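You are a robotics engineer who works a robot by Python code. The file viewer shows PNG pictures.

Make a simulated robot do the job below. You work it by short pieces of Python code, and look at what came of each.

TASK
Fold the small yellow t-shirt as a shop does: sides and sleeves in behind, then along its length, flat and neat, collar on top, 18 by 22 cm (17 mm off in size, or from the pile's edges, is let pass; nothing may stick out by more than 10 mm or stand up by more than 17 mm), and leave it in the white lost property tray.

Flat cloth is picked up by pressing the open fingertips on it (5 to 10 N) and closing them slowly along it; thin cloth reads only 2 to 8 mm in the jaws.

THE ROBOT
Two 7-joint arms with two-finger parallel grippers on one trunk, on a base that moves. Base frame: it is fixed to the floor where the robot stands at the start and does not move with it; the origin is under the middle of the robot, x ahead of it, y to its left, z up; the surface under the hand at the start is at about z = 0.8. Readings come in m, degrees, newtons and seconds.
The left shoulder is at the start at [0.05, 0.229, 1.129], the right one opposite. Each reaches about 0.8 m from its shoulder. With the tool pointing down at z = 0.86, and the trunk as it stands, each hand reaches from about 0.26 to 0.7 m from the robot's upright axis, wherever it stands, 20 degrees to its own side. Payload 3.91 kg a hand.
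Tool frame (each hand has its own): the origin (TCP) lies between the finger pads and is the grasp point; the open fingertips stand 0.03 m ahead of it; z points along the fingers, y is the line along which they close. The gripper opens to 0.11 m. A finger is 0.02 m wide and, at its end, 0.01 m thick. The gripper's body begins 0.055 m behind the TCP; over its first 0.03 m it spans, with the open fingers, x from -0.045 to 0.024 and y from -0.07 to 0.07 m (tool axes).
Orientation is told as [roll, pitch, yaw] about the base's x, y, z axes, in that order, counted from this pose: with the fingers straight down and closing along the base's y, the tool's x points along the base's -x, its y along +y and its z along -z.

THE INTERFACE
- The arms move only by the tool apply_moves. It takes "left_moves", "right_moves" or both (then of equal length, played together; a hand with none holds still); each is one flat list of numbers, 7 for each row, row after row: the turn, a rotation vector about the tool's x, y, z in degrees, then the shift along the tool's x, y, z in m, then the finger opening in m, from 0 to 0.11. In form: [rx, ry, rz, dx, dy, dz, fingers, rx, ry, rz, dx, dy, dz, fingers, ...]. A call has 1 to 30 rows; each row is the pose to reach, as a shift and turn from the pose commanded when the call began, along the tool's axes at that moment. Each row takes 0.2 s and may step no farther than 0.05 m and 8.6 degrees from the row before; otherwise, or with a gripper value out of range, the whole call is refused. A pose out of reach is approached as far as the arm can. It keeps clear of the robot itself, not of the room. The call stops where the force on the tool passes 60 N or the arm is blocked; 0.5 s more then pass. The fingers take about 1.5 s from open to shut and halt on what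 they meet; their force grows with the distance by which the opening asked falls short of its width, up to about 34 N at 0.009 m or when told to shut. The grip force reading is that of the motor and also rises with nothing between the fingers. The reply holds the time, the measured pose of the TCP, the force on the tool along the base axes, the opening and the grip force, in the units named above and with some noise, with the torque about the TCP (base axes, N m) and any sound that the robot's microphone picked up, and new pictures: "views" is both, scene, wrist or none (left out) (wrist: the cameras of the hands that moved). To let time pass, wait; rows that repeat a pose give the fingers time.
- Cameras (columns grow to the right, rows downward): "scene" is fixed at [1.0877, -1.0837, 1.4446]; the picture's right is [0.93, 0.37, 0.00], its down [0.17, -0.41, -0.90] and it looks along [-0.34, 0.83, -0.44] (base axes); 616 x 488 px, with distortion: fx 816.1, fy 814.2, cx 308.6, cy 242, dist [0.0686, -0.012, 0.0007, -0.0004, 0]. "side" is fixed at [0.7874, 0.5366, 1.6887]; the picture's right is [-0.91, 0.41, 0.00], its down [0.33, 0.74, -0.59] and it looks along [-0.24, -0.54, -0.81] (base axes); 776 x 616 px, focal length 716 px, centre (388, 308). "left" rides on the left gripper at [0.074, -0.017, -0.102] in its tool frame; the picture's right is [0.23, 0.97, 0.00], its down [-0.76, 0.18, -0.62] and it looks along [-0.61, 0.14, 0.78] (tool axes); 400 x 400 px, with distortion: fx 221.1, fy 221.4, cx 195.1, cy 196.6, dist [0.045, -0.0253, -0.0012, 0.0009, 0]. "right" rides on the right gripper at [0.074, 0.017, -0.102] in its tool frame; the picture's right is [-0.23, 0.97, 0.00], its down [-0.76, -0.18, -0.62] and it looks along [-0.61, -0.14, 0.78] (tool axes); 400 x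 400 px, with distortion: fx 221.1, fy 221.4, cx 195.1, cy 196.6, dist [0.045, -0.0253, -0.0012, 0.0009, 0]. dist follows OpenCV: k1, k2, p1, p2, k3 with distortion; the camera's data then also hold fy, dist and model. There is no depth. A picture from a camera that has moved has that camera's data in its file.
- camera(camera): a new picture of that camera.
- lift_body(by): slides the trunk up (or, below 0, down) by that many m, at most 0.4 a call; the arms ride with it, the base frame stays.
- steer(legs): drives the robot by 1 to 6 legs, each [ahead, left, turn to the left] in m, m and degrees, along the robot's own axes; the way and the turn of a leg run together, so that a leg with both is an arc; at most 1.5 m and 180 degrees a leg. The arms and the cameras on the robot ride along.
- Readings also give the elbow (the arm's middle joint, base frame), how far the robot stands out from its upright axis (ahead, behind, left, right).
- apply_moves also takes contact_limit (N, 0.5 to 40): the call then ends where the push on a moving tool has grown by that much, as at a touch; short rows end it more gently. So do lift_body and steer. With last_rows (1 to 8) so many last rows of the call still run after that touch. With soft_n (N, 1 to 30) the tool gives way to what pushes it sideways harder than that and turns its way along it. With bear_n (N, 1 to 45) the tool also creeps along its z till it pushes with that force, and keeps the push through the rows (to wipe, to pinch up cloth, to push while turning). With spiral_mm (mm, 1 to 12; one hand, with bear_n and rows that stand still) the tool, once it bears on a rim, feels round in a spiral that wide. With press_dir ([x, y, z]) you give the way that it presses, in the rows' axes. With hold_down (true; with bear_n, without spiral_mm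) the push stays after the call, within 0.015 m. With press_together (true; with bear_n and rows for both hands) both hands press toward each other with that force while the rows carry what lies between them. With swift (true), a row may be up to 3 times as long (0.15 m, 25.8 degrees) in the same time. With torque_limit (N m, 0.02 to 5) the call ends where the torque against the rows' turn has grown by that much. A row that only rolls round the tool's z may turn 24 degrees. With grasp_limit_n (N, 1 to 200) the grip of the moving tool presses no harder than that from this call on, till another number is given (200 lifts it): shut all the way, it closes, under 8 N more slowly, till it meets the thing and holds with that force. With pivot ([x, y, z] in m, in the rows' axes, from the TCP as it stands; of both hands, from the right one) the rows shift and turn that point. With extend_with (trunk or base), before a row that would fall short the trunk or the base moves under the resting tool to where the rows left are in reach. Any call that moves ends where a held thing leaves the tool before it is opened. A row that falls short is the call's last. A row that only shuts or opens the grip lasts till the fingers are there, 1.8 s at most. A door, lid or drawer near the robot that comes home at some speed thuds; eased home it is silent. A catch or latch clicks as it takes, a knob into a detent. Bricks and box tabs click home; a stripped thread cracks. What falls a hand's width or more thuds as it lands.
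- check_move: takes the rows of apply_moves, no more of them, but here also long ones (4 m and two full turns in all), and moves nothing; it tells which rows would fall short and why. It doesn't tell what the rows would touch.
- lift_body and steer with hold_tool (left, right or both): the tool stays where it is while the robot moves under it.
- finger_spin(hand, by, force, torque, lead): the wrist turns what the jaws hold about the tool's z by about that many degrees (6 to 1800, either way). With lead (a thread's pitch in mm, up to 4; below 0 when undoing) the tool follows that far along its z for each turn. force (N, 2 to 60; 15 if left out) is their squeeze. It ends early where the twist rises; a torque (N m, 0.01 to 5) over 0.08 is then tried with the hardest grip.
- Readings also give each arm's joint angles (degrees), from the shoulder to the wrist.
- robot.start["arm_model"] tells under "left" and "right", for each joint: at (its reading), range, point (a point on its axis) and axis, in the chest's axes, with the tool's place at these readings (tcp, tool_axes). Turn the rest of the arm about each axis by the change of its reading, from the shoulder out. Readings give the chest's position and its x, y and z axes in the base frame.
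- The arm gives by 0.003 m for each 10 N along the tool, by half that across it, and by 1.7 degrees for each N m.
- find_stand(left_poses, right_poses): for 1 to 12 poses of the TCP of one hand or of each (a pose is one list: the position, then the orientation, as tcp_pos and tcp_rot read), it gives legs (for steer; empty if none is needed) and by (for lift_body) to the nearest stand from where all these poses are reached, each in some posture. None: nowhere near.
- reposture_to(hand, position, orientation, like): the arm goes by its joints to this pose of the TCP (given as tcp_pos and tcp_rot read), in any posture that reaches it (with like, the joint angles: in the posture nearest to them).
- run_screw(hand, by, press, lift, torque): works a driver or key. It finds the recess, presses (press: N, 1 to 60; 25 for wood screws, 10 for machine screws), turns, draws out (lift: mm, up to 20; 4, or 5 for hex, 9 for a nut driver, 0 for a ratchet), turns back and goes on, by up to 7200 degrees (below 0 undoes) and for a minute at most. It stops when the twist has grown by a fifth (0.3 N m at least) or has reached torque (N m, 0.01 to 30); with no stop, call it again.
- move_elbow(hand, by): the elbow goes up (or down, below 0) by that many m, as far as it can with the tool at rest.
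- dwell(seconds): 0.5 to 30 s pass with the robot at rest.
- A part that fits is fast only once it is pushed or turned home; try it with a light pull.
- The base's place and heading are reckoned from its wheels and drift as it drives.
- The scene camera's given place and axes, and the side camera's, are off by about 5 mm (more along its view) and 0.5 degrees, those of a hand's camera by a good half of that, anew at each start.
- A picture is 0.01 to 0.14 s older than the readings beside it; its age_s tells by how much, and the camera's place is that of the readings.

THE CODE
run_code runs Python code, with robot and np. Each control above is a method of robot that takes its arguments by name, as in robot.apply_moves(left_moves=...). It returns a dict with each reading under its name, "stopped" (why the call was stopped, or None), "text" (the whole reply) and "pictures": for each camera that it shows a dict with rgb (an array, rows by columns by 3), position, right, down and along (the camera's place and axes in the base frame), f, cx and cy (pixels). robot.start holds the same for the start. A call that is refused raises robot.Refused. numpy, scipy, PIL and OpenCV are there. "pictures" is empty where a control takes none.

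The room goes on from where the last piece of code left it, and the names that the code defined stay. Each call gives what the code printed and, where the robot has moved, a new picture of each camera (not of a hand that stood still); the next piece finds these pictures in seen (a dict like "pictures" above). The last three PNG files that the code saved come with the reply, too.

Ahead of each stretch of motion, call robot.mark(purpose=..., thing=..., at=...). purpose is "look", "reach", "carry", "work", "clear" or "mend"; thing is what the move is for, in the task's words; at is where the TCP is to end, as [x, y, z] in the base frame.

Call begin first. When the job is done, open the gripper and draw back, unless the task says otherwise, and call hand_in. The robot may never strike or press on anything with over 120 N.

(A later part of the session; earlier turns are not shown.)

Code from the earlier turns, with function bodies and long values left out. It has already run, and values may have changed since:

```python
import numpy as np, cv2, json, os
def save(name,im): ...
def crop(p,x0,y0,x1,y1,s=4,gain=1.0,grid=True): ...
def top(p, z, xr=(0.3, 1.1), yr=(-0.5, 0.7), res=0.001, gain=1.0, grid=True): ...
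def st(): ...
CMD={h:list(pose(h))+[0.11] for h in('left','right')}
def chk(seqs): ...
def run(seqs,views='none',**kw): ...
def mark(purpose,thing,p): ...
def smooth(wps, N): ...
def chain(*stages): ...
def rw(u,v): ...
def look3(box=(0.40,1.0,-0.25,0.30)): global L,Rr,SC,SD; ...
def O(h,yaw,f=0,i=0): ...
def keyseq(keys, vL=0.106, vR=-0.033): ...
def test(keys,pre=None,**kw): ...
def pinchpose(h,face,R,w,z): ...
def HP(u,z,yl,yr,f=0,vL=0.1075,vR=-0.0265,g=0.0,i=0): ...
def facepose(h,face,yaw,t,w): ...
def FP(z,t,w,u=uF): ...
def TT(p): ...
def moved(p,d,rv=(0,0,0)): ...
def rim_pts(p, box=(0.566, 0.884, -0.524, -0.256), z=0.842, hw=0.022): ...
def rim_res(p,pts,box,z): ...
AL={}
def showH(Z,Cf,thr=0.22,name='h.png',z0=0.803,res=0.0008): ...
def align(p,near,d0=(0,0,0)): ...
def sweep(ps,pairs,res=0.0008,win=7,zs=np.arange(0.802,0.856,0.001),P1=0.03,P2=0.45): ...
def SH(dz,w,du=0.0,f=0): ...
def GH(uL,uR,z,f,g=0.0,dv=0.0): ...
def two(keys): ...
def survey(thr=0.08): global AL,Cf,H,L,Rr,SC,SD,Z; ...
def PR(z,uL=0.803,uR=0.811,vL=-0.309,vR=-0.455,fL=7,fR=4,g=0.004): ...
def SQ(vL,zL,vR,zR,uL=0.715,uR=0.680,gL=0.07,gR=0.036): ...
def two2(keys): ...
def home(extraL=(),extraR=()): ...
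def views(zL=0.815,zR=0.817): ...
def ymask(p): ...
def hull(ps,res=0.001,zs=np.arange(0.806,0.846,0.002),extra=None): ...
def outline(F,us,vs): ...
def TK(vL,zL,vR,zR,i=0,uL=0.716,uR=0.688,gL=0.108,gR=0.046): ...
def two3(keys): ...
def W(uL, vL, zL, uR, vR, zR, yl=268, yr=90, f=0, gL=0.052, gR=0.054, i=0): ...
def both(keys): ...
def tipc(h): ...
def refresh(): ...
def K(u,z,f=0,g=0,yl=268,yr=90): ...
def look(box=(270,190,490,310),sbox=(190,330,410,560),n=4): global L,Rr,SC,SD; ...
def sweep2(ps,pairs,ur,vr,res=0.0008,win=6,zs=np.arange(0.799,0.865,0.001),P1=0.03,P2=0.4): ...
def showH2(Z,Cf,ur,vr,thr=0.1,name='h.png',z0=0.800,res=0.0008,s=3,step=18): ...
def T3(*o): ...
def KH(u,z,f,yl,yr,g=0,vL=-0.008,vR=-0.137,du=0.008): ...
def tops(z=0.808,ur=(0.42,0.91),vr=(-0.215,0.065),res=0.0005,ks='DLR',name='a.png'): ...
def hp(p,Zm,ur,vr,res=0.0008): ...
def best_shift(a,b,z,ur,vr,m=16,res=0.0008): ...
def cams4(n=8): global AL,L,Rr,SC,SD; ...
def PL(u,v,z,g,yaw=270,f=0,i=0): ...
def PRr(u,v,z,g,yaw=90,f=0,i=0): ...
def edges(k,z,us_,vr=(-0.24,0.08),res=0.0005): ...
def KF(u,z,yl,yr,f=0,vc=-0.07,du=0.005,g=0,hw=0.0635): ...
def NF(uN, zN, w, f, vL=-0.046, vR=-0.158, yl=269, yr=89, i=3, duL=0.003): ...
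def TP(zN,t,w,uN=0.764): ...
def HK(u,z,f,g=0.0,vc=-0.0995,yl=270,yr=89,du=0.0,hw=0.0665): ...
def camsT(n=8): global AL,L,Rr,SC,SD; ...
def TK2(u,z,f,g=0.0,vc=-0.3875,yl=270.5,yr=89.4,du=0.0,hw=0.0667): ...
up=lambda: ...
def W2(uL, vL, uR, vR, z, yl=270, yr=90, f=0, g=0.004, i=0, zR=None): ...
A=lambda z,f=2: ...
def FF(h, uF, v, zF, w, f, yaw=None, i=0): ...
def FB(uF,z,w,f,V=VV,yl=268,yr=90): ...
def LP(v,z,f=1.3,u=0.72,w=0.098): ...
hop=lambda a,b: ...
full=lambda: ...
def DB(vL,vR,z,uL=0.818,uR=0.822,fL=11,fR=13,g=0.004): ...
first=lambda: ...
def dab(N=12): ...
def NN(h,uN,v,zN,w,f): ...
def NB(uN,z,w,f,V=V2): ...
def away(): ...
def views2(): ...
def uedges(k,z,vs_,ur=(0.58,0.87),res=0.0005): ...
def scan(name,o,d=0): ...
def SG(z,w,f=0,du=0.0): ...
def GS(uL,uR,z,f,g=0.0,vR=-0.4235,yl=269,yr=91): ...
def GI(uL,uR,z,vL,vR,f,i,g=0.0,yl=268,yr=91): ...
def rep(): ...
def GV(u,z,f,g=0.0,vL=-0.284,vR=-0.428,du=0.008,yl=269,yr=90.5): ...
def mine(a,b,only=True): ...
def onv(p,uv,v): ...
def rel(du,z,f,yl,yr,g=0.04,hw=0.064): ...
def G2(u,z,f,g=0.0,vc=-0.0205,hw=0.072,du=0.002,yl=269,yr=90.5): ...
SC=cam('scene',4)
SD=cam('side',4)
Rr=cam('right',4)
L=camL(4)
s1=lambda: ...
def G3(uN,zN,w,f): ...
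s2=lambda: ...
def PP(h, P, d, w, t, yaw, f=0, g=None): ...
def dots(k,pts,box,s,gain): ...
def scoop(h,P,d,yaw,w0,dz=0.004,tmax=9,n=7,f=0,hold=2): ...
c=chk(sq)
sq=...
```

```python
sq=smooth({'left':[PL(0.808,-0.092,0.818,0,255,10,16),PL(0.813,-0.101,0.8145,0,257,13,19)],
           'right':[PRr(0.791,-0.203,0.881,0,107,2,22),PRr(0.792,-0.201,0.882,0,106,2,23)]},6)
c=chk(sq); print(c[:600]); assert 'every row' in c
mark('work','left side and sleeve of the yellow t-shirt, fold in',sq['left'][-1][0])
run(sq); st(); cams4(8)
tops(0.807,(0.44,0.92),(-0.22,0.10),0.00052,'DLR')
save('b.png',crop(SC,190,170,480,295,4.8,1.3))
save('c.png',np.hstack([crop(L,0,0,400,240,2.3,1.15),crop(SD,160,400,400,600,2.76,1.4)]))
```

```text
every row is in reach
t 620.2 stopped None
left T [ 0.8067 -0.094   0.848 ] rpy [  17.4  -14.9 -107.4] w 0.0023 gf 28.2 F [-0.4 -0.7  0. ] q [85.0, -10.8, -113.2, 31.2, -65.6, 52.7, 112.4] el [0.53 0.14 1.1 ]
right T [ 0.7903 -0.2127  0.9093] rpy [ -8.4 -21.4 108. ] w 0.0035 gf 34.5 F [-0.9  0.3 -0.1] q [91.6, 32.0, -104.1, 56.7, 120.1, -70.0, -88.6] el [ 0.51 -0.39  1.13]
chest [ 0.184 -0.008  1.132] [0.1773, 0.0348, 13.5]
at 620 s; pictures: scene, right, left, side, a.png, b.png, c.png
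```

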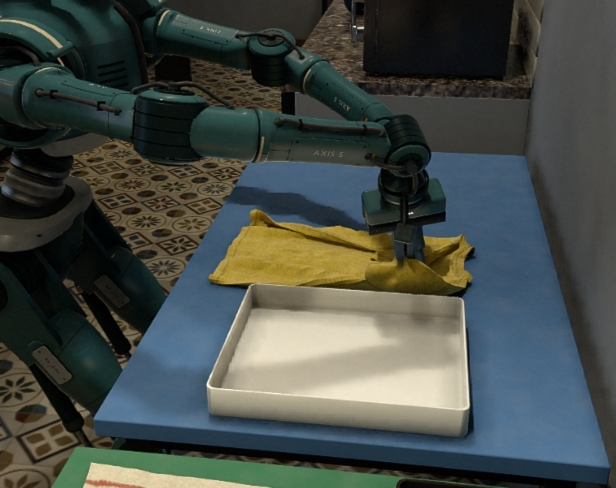

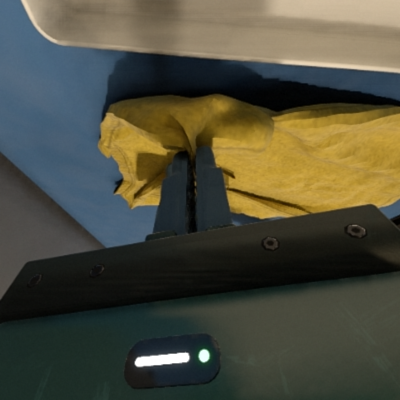

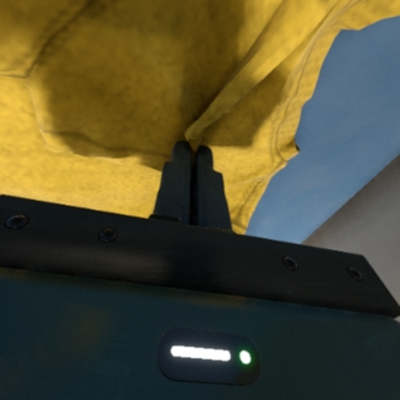

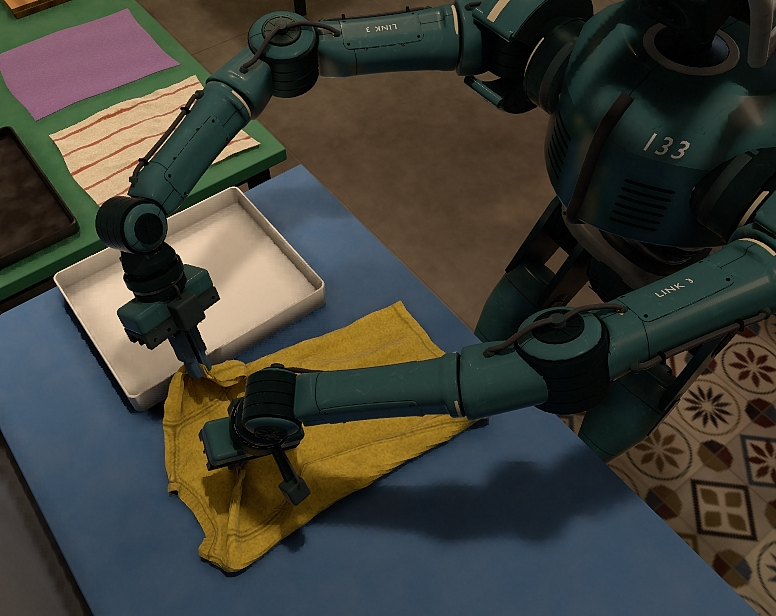

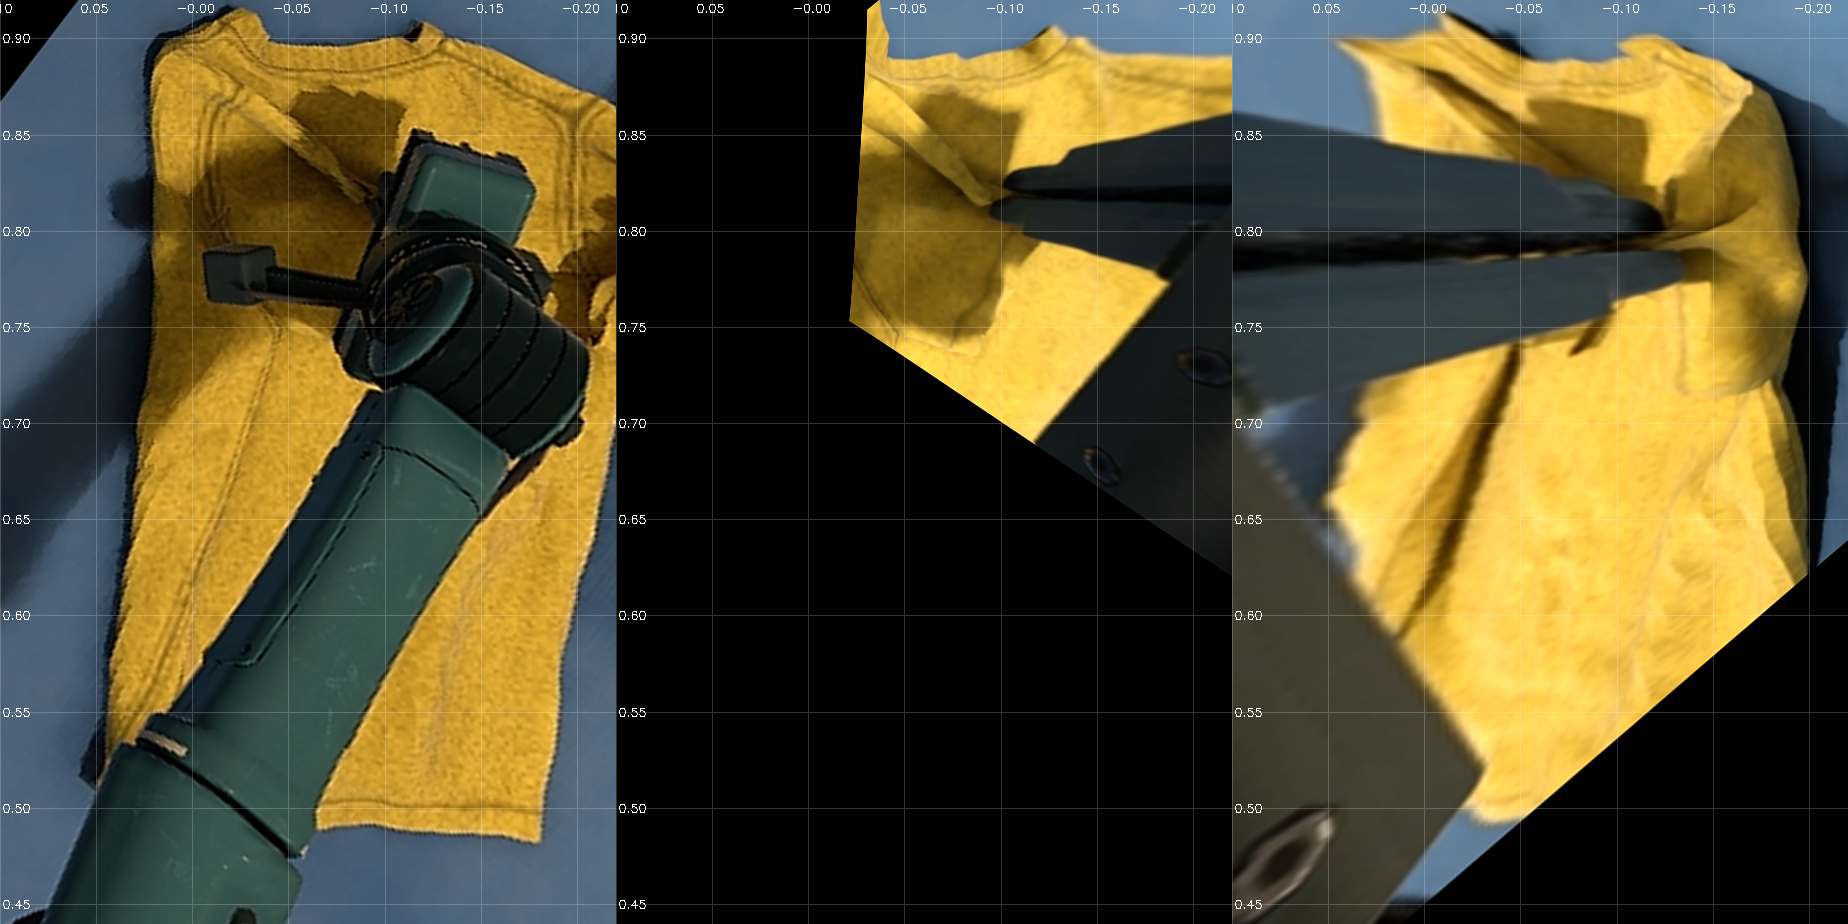

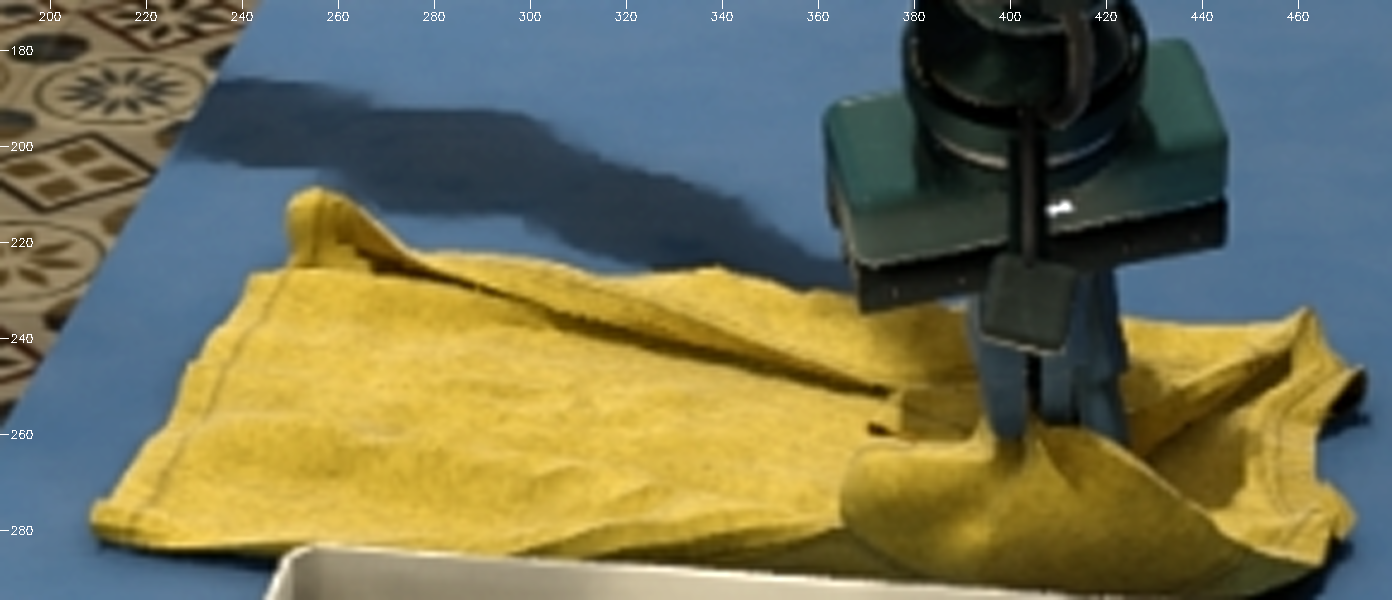

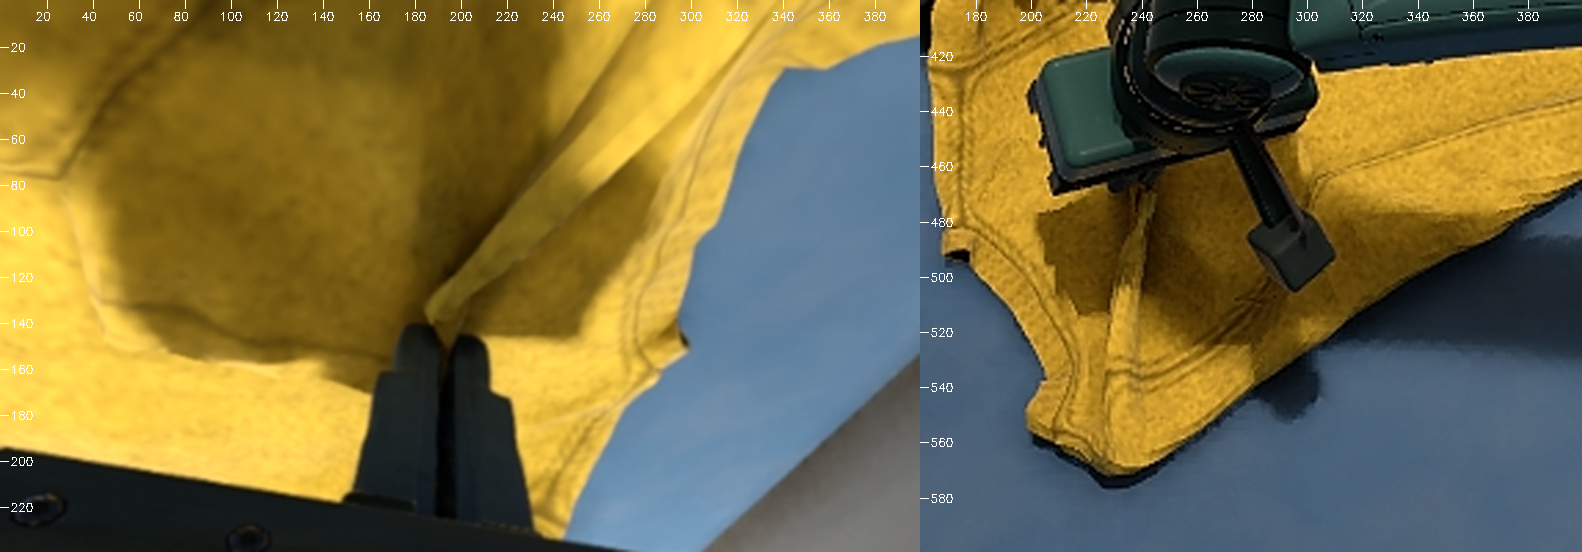

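```python
s1=lambda: {'left':[PL(0.818,-0.101,0.8145,0.012,257,13,19),PL(0.825,-0.101,0.8150,0.022,257,15,19),PL(0.832,-0.101,0.8155,0.024,257,17,19),PL(0.838,-0.100,0.818,0.024,257,18,19)],
            'right':[tuple(CMD['right'])]*4}
s2=lambda: smooth({'left':[PL(0.838,-0.092,0.845,0.026,256,18,18),PL(0.78,-0.03,0.90,0.03,245,11,12),PL(0.65,0.05,0.905,0.035,215,3,5),PL(0.55,0.07,0.90,0.04,190,0,0)],
                   'right':[tuple(CMD['right'])]*4},17)
sq=chain(s1,s2); sq={'left':sq['left']}
c=chk(sq); print(c[:600]); assert 'every row' in c
mark('reach','left hem corner of the yellow t-shirt',sq['left'][-1][0])
run(sq); st(); cams4(8)
tops(0.807,(0.44,0.93),(-0.24,0.10),0.00055,'DLR')
save('b.png',crop(SC,190,170,480,295,4.8,1.3))
save('c.png',crop(L,100,0,400,240,4,1.1))
```

```text
every row is in reach
t 624.8 stopped None
left T [0.5497 0.0664 0.9357] rpy [  -0.2    0.3 -170.2] w 0.0402 gf 0.1 F [ 0.  -0.7  0. ] q [117.0, 24.6, -120.2, 117.7, -75.2, 63.9, 93.2] el [0.5  0.33 1.25]
right T [ 0.7904 -0.2127  0.9094] rpy [ -8.4 -21.4 108. ] w 0.0035 gf 34.1 F [-1.   0.2 -0.2] q [91.6, 32.0, -104.1, 56.7, 120.1, -70.0, -88.6] el [ 0.51 -0.39  1.13]
chest [ 0.184 -0.008  1.132] [0.1773, 0.0348, 13.5]
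at 625 s; pictures: scene, left, side, a.png, b.png, c.png
```

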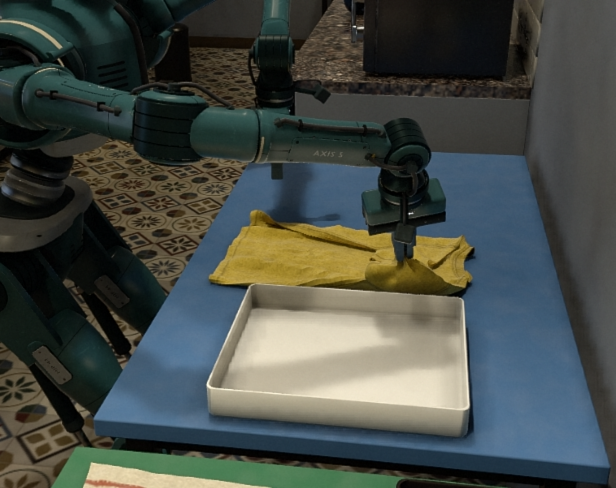

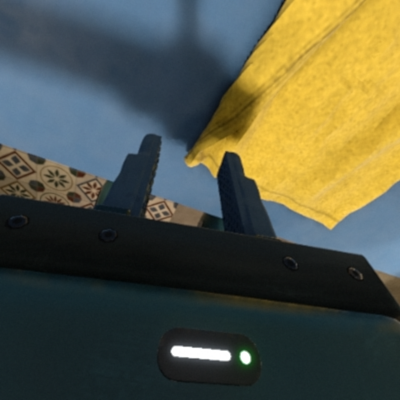

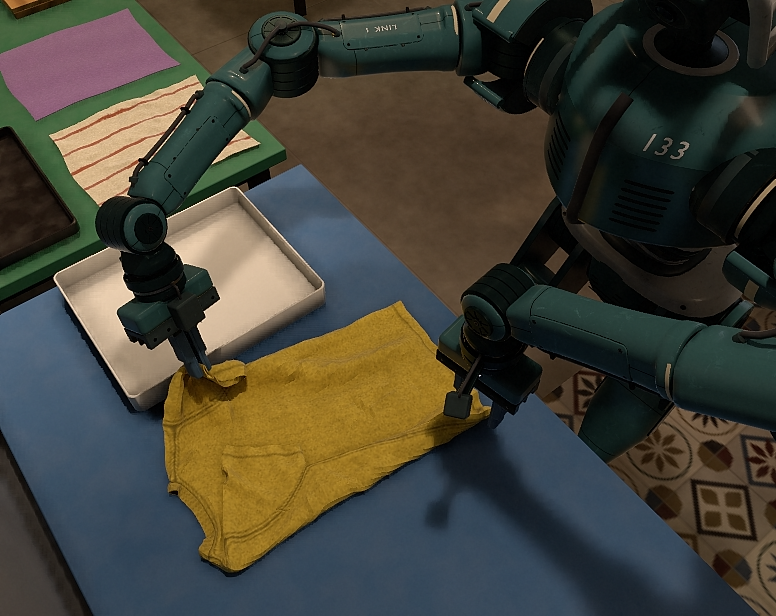

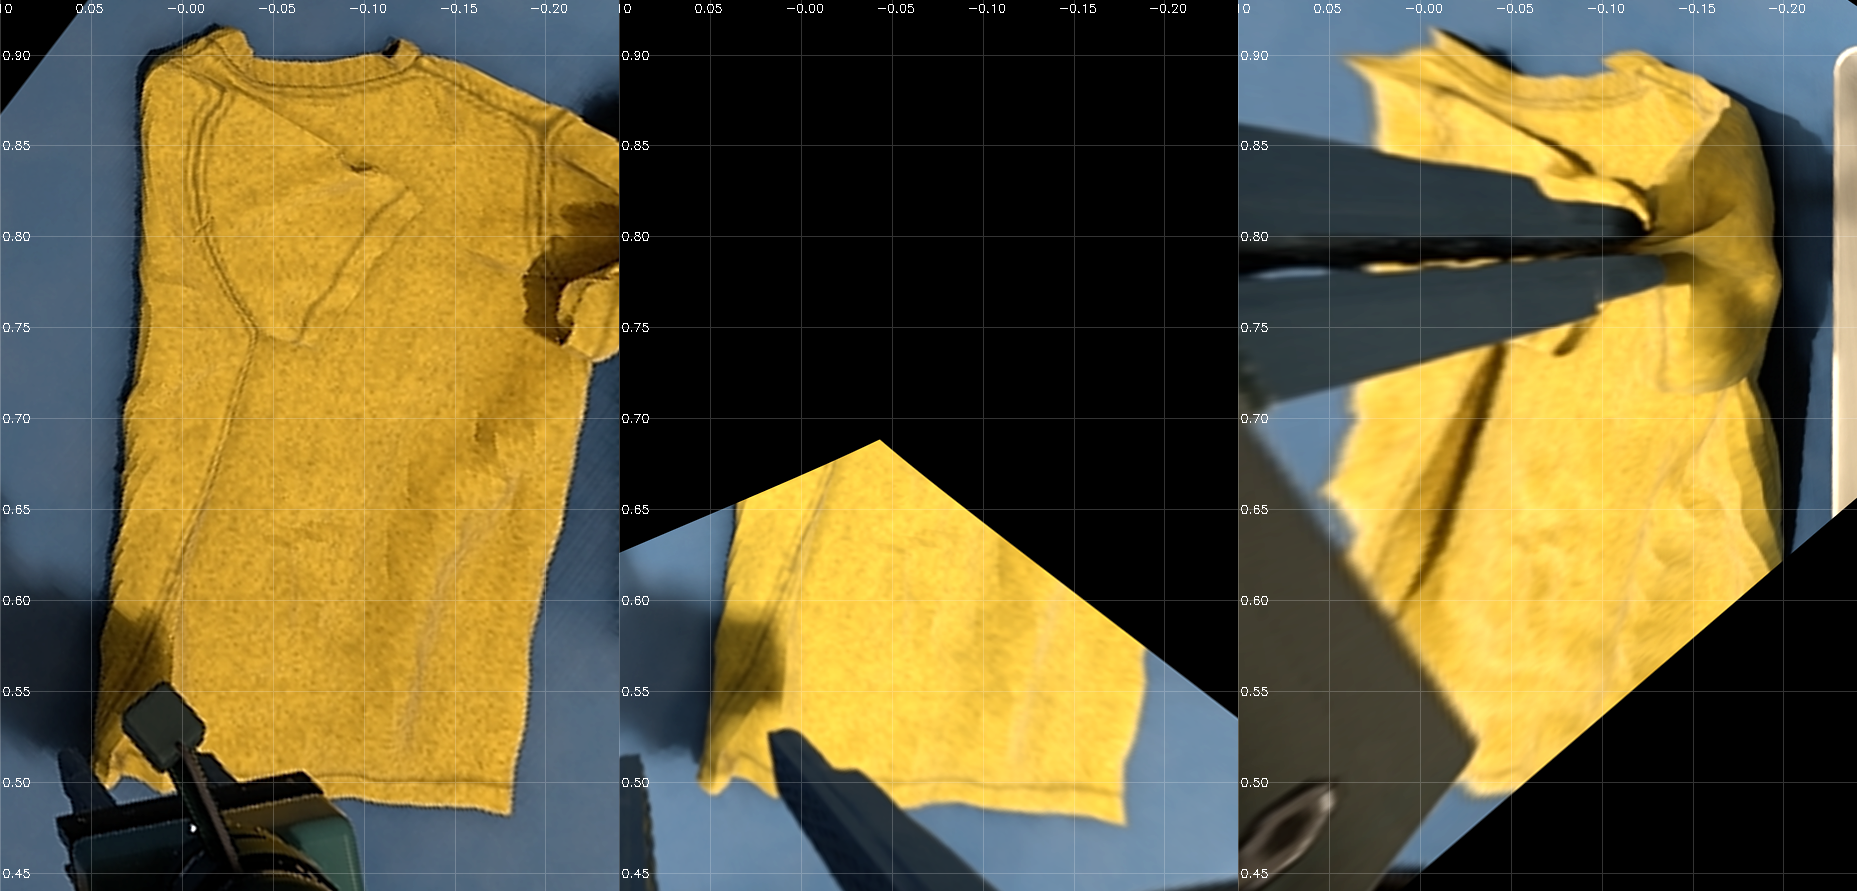

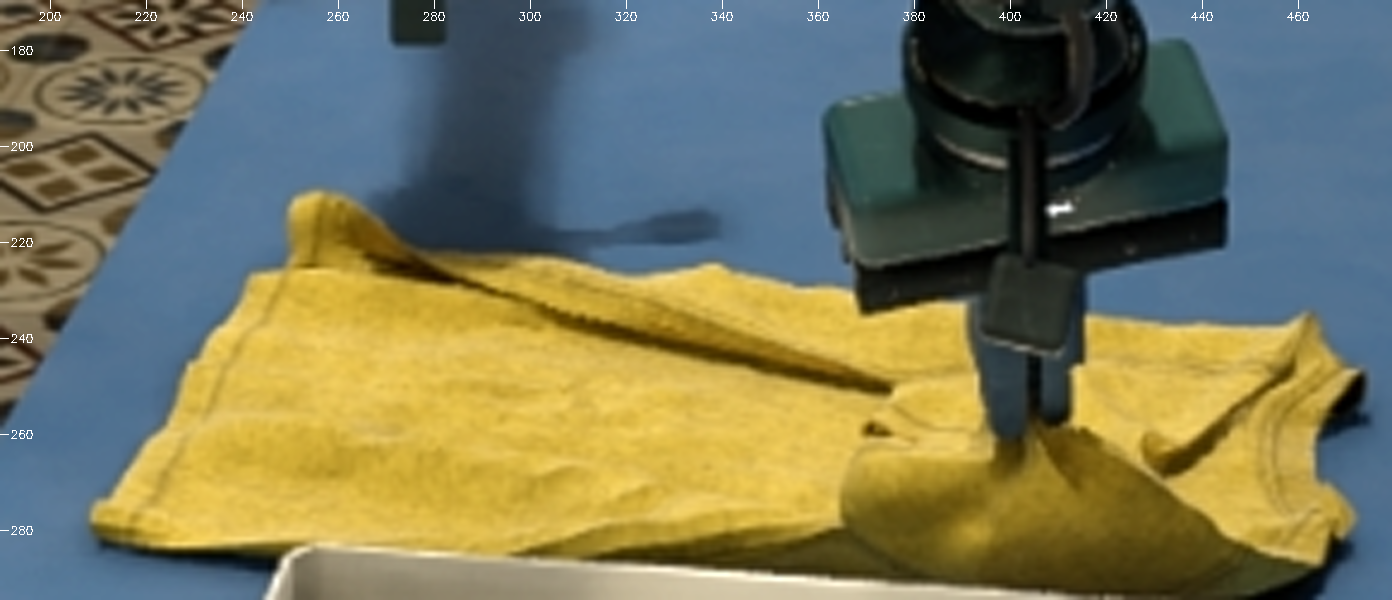

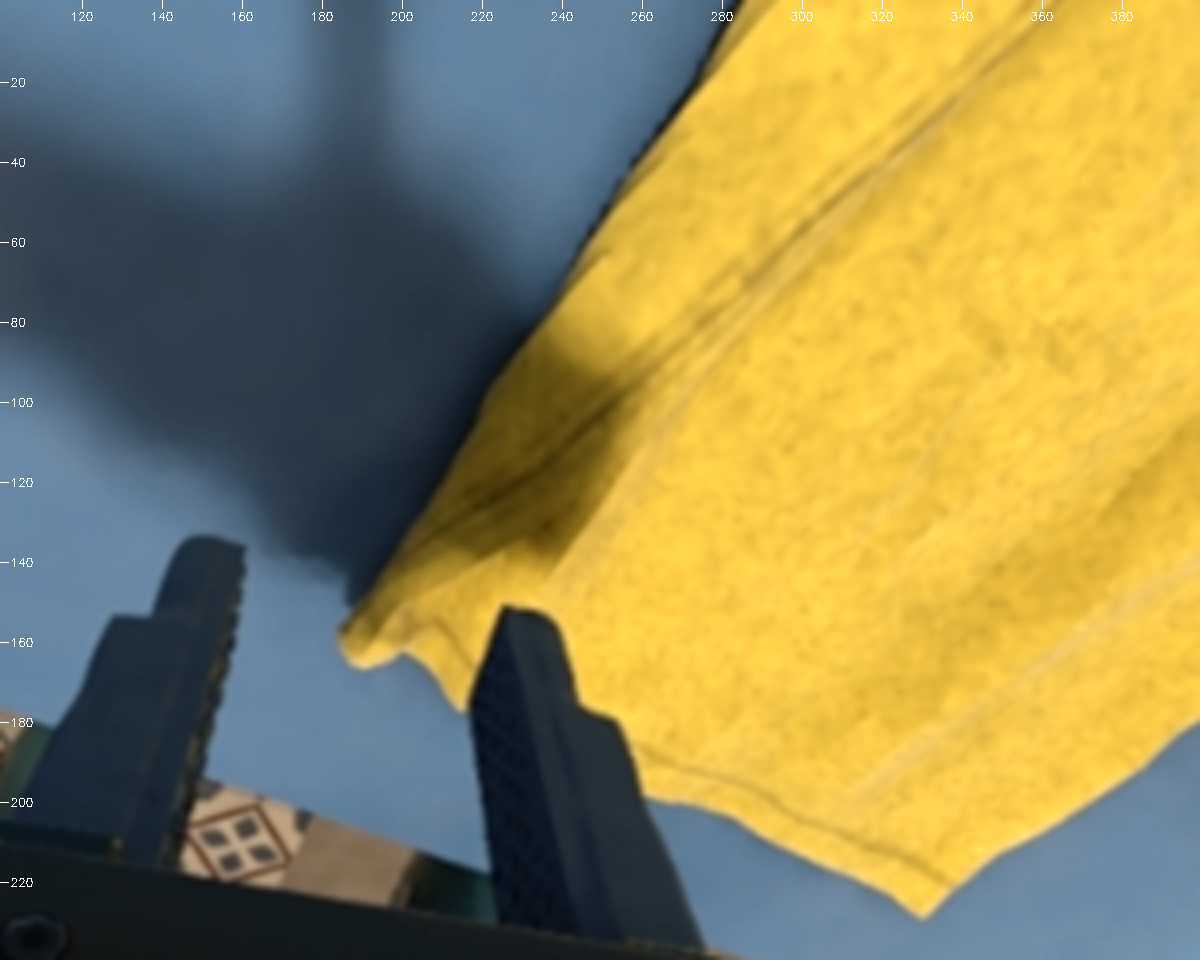

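```python
sq=smooth({'right':[PRr(0.80,-0.14,0.915,0,105,4,18),PRr(0.805,-0.07,0.905,0,104,6,14),PRr(0.808,-0.022,0.868,0,104,8,11),PRr(0.807,0.002,0.836,0,105,8,10),PRr(0.805,0.016,0.821,0,106,9,10)]},16)
c=chk(sq); print(c[:600]); assert 'every row' in c
mark('work','right side and sleeve of the yellow t-shirt, fold in',sq['right'][-1][0])
run(sq); st(); cams4(8)
tops(0.807,(0.44,0.93),(-0.22,0.12),0.00055,'DLR')
save('b.png',crop(SC,190,170,480,295,4.8,1.3))
save('c.png',crop(Rr,0,0,400,240,3,1.2))
```

```text
every row is in reach
t 628.4 stopped None
left T [0.5499 0.0662 0.9355] rpy [  -0.2    0.2 -170.1] w 0.0402 gf 0.0 F [-0.1 -0.6 -0.4] q [116.9, 24.6, -120.2, 117.7, -75.2, 63.8, 93.2] el [0.5  0.33 1.25]
right T [0.7999 0.0105 0.8502] rpy [-11.6  -7.  107.3] w 0.0035 gf 33.6 F [-0.8 -0.  -0.5] q [88.5, -3.9, -114.8, 40.3, 110.1, -59.8, -65.8] el [ 0.54 -0.2   1.12]
chest [ 0.184 -0.008  1.132] [0.1773, 0.0348, 13.5]
at 628 s; pictures: scene, right, side, a.png, b.png, c.png
```

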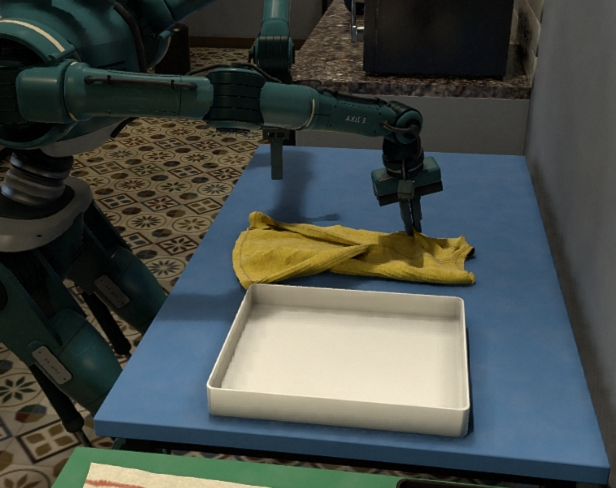

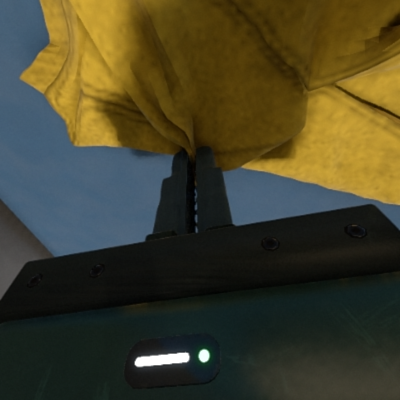

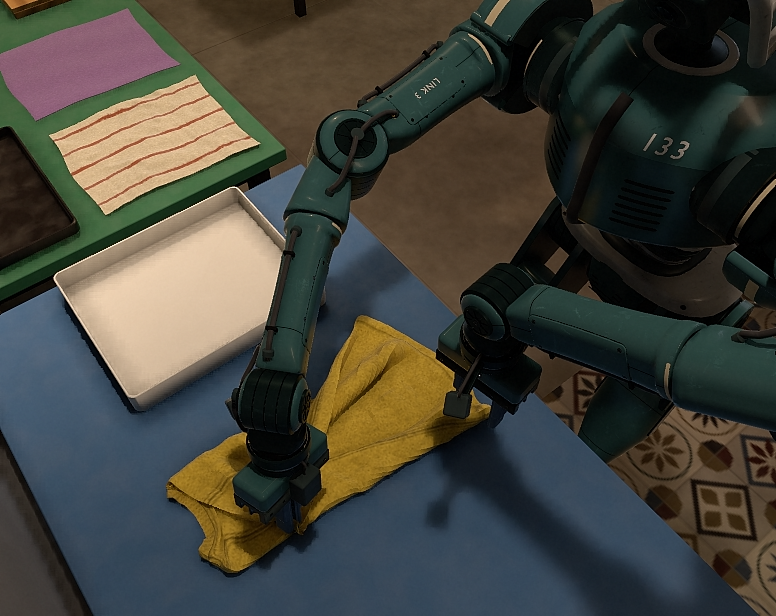

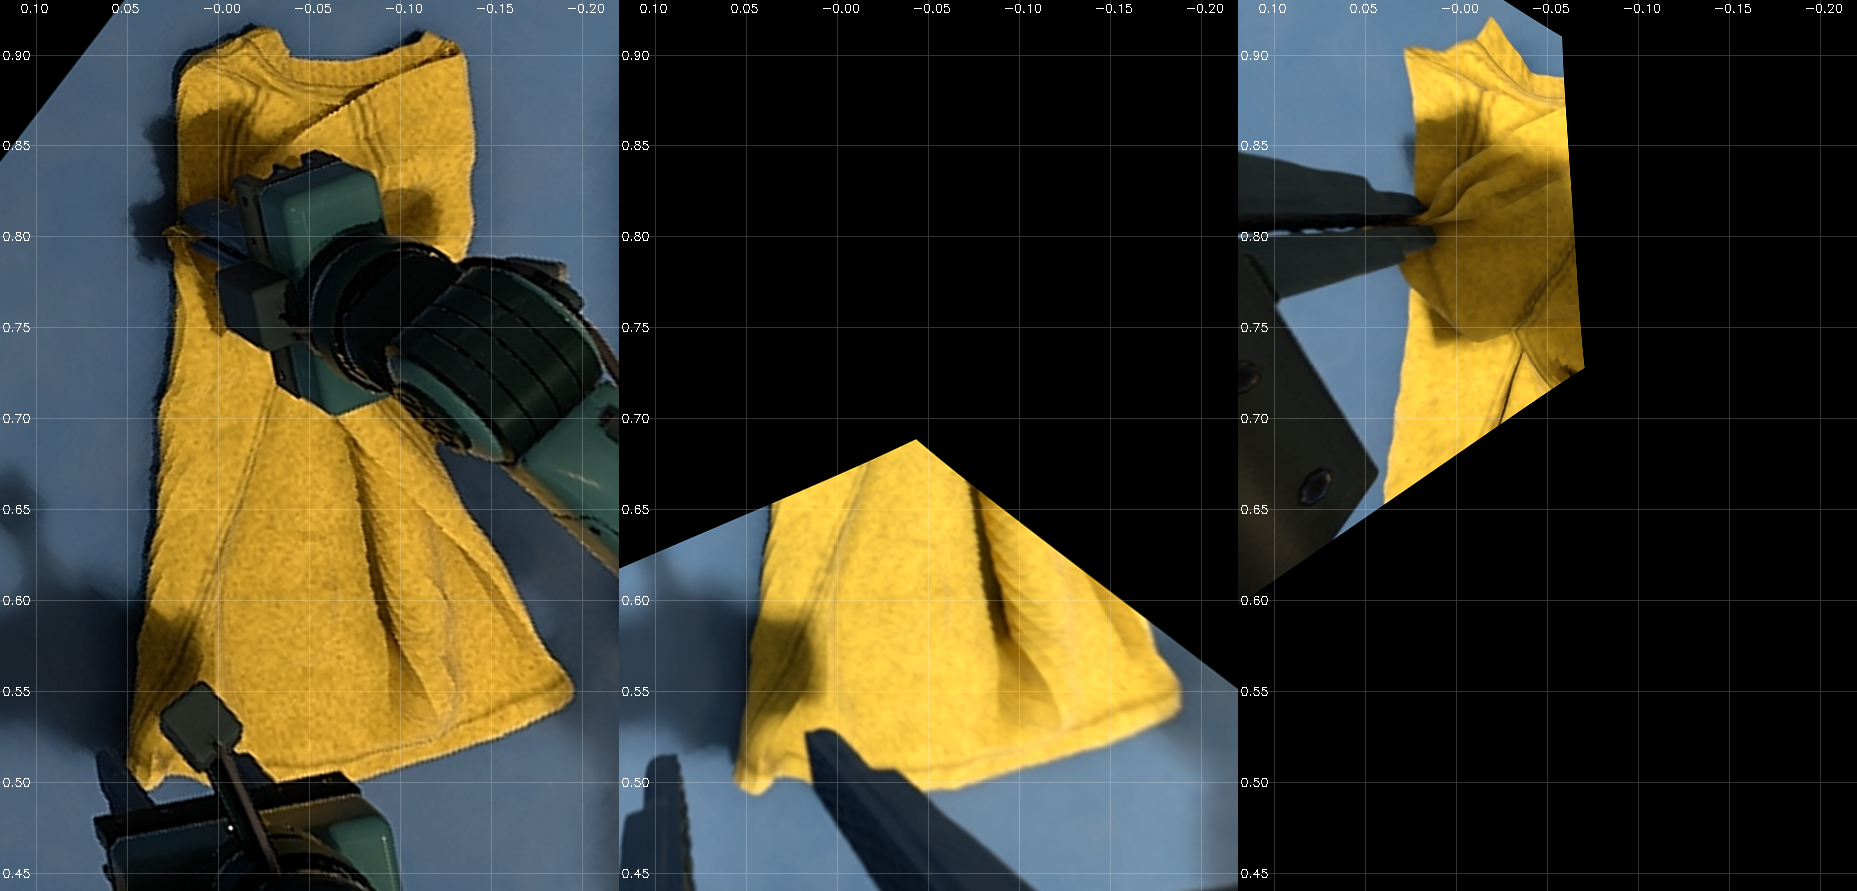

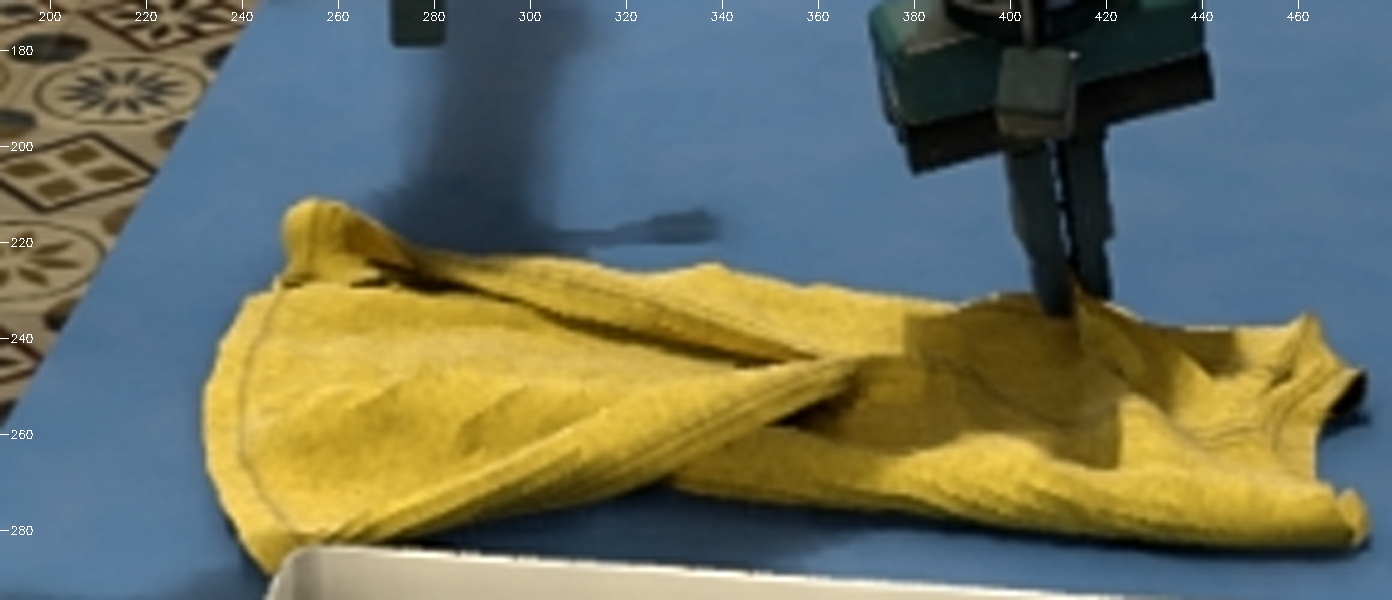

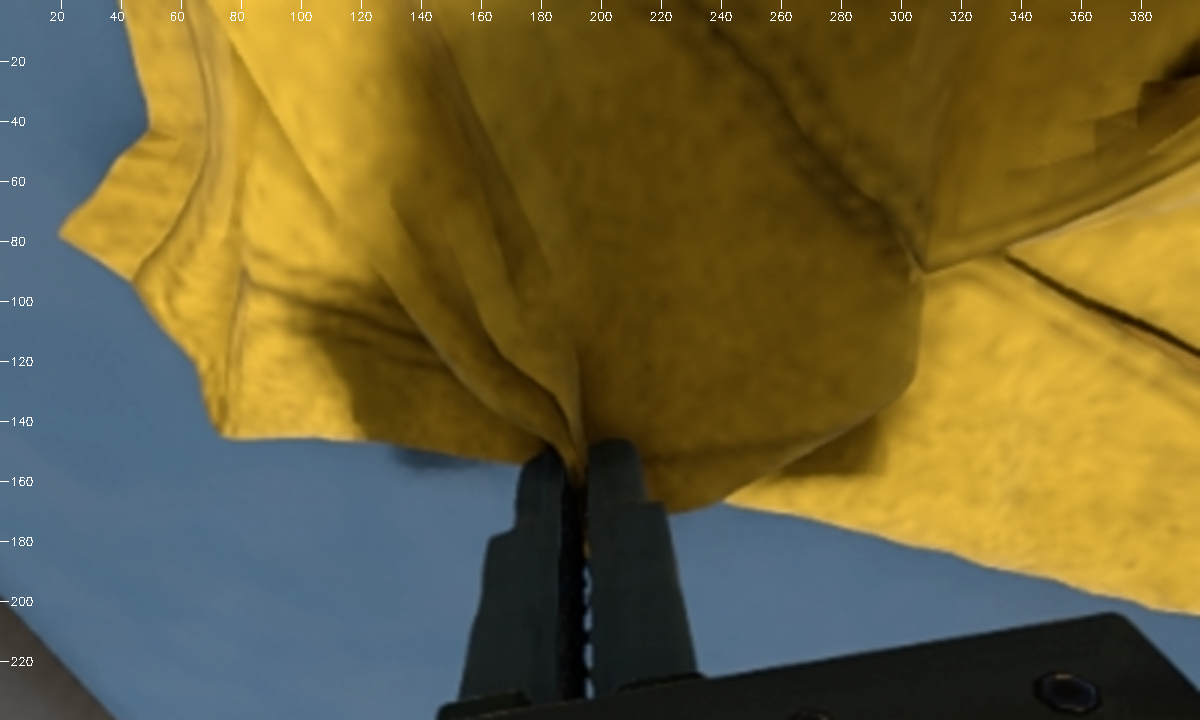

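```python
s1=lambda: smooth({'right':[PRr(0.803,-0.02,0.865,0,107,8,11),PRr(0.80,-0.075,0.908,0,108,6,13),PRr(0.795,-0.135,0.917,0,109,4,16),PRr(0.792,-0.185,0.897,0,110,2,19)]},13)
s2=lambda: smooth({'right':[PRr(0.794,-0.14,0.91,0,111,4,16),PRr(0.796,-0.085,0.895,0,112,5,13),PRr(0.797,-0.045,0.858,0,113,7,10),PRr(0.797,-0.028,0.822,0,114,8,8)]},14)
sq=chain(s1,s2)
c=chk(sq); print(c[:600]); assert 'every row' in c
mark('mend','right side and sleeve of the yellow t-shirt, fold in less far',sq['right'][-1][0])
run(sq); st(); cams4(8)
tops(0.807,(0.44,0.93),(-0.22,0.12),0.00055,'DLR')
save('b.png',crop(SC,190,170,480,295,4.8,1.3))
save('c.png',crop(Rr,0,0,400,240,3,1.2))
```

```text
every row is in reach
t 634.0 stopped None
left T [0.5499 0.0662 0.9355] rpy [  -0.2    0.2 -170.1] w 0.0402 gf 0.0 F [-0.1 -0.6  0. ] q [116.9, 24.6, -120.2, 117.7, -75.3, 63.8, 93.3] el [0.5  0.33 1.25]
right T [ 0.7927 -0.0328  0.851 ] rpy [-10.4  -4.  114.9] w 0.0035 gf 34.4 F [-1.   0.1 -0.2] q [90.4, 3.6, -114.9, 49.6, 107.7, -60.4, -71.9] el [ 0.54 -0.24  1.13]
chest [ 0.184 -0.008  1.133] [0.1773, 0.0348, 13.5]
at 634 s; pictures: scene, right, side, a.png, b.png, c.png
```

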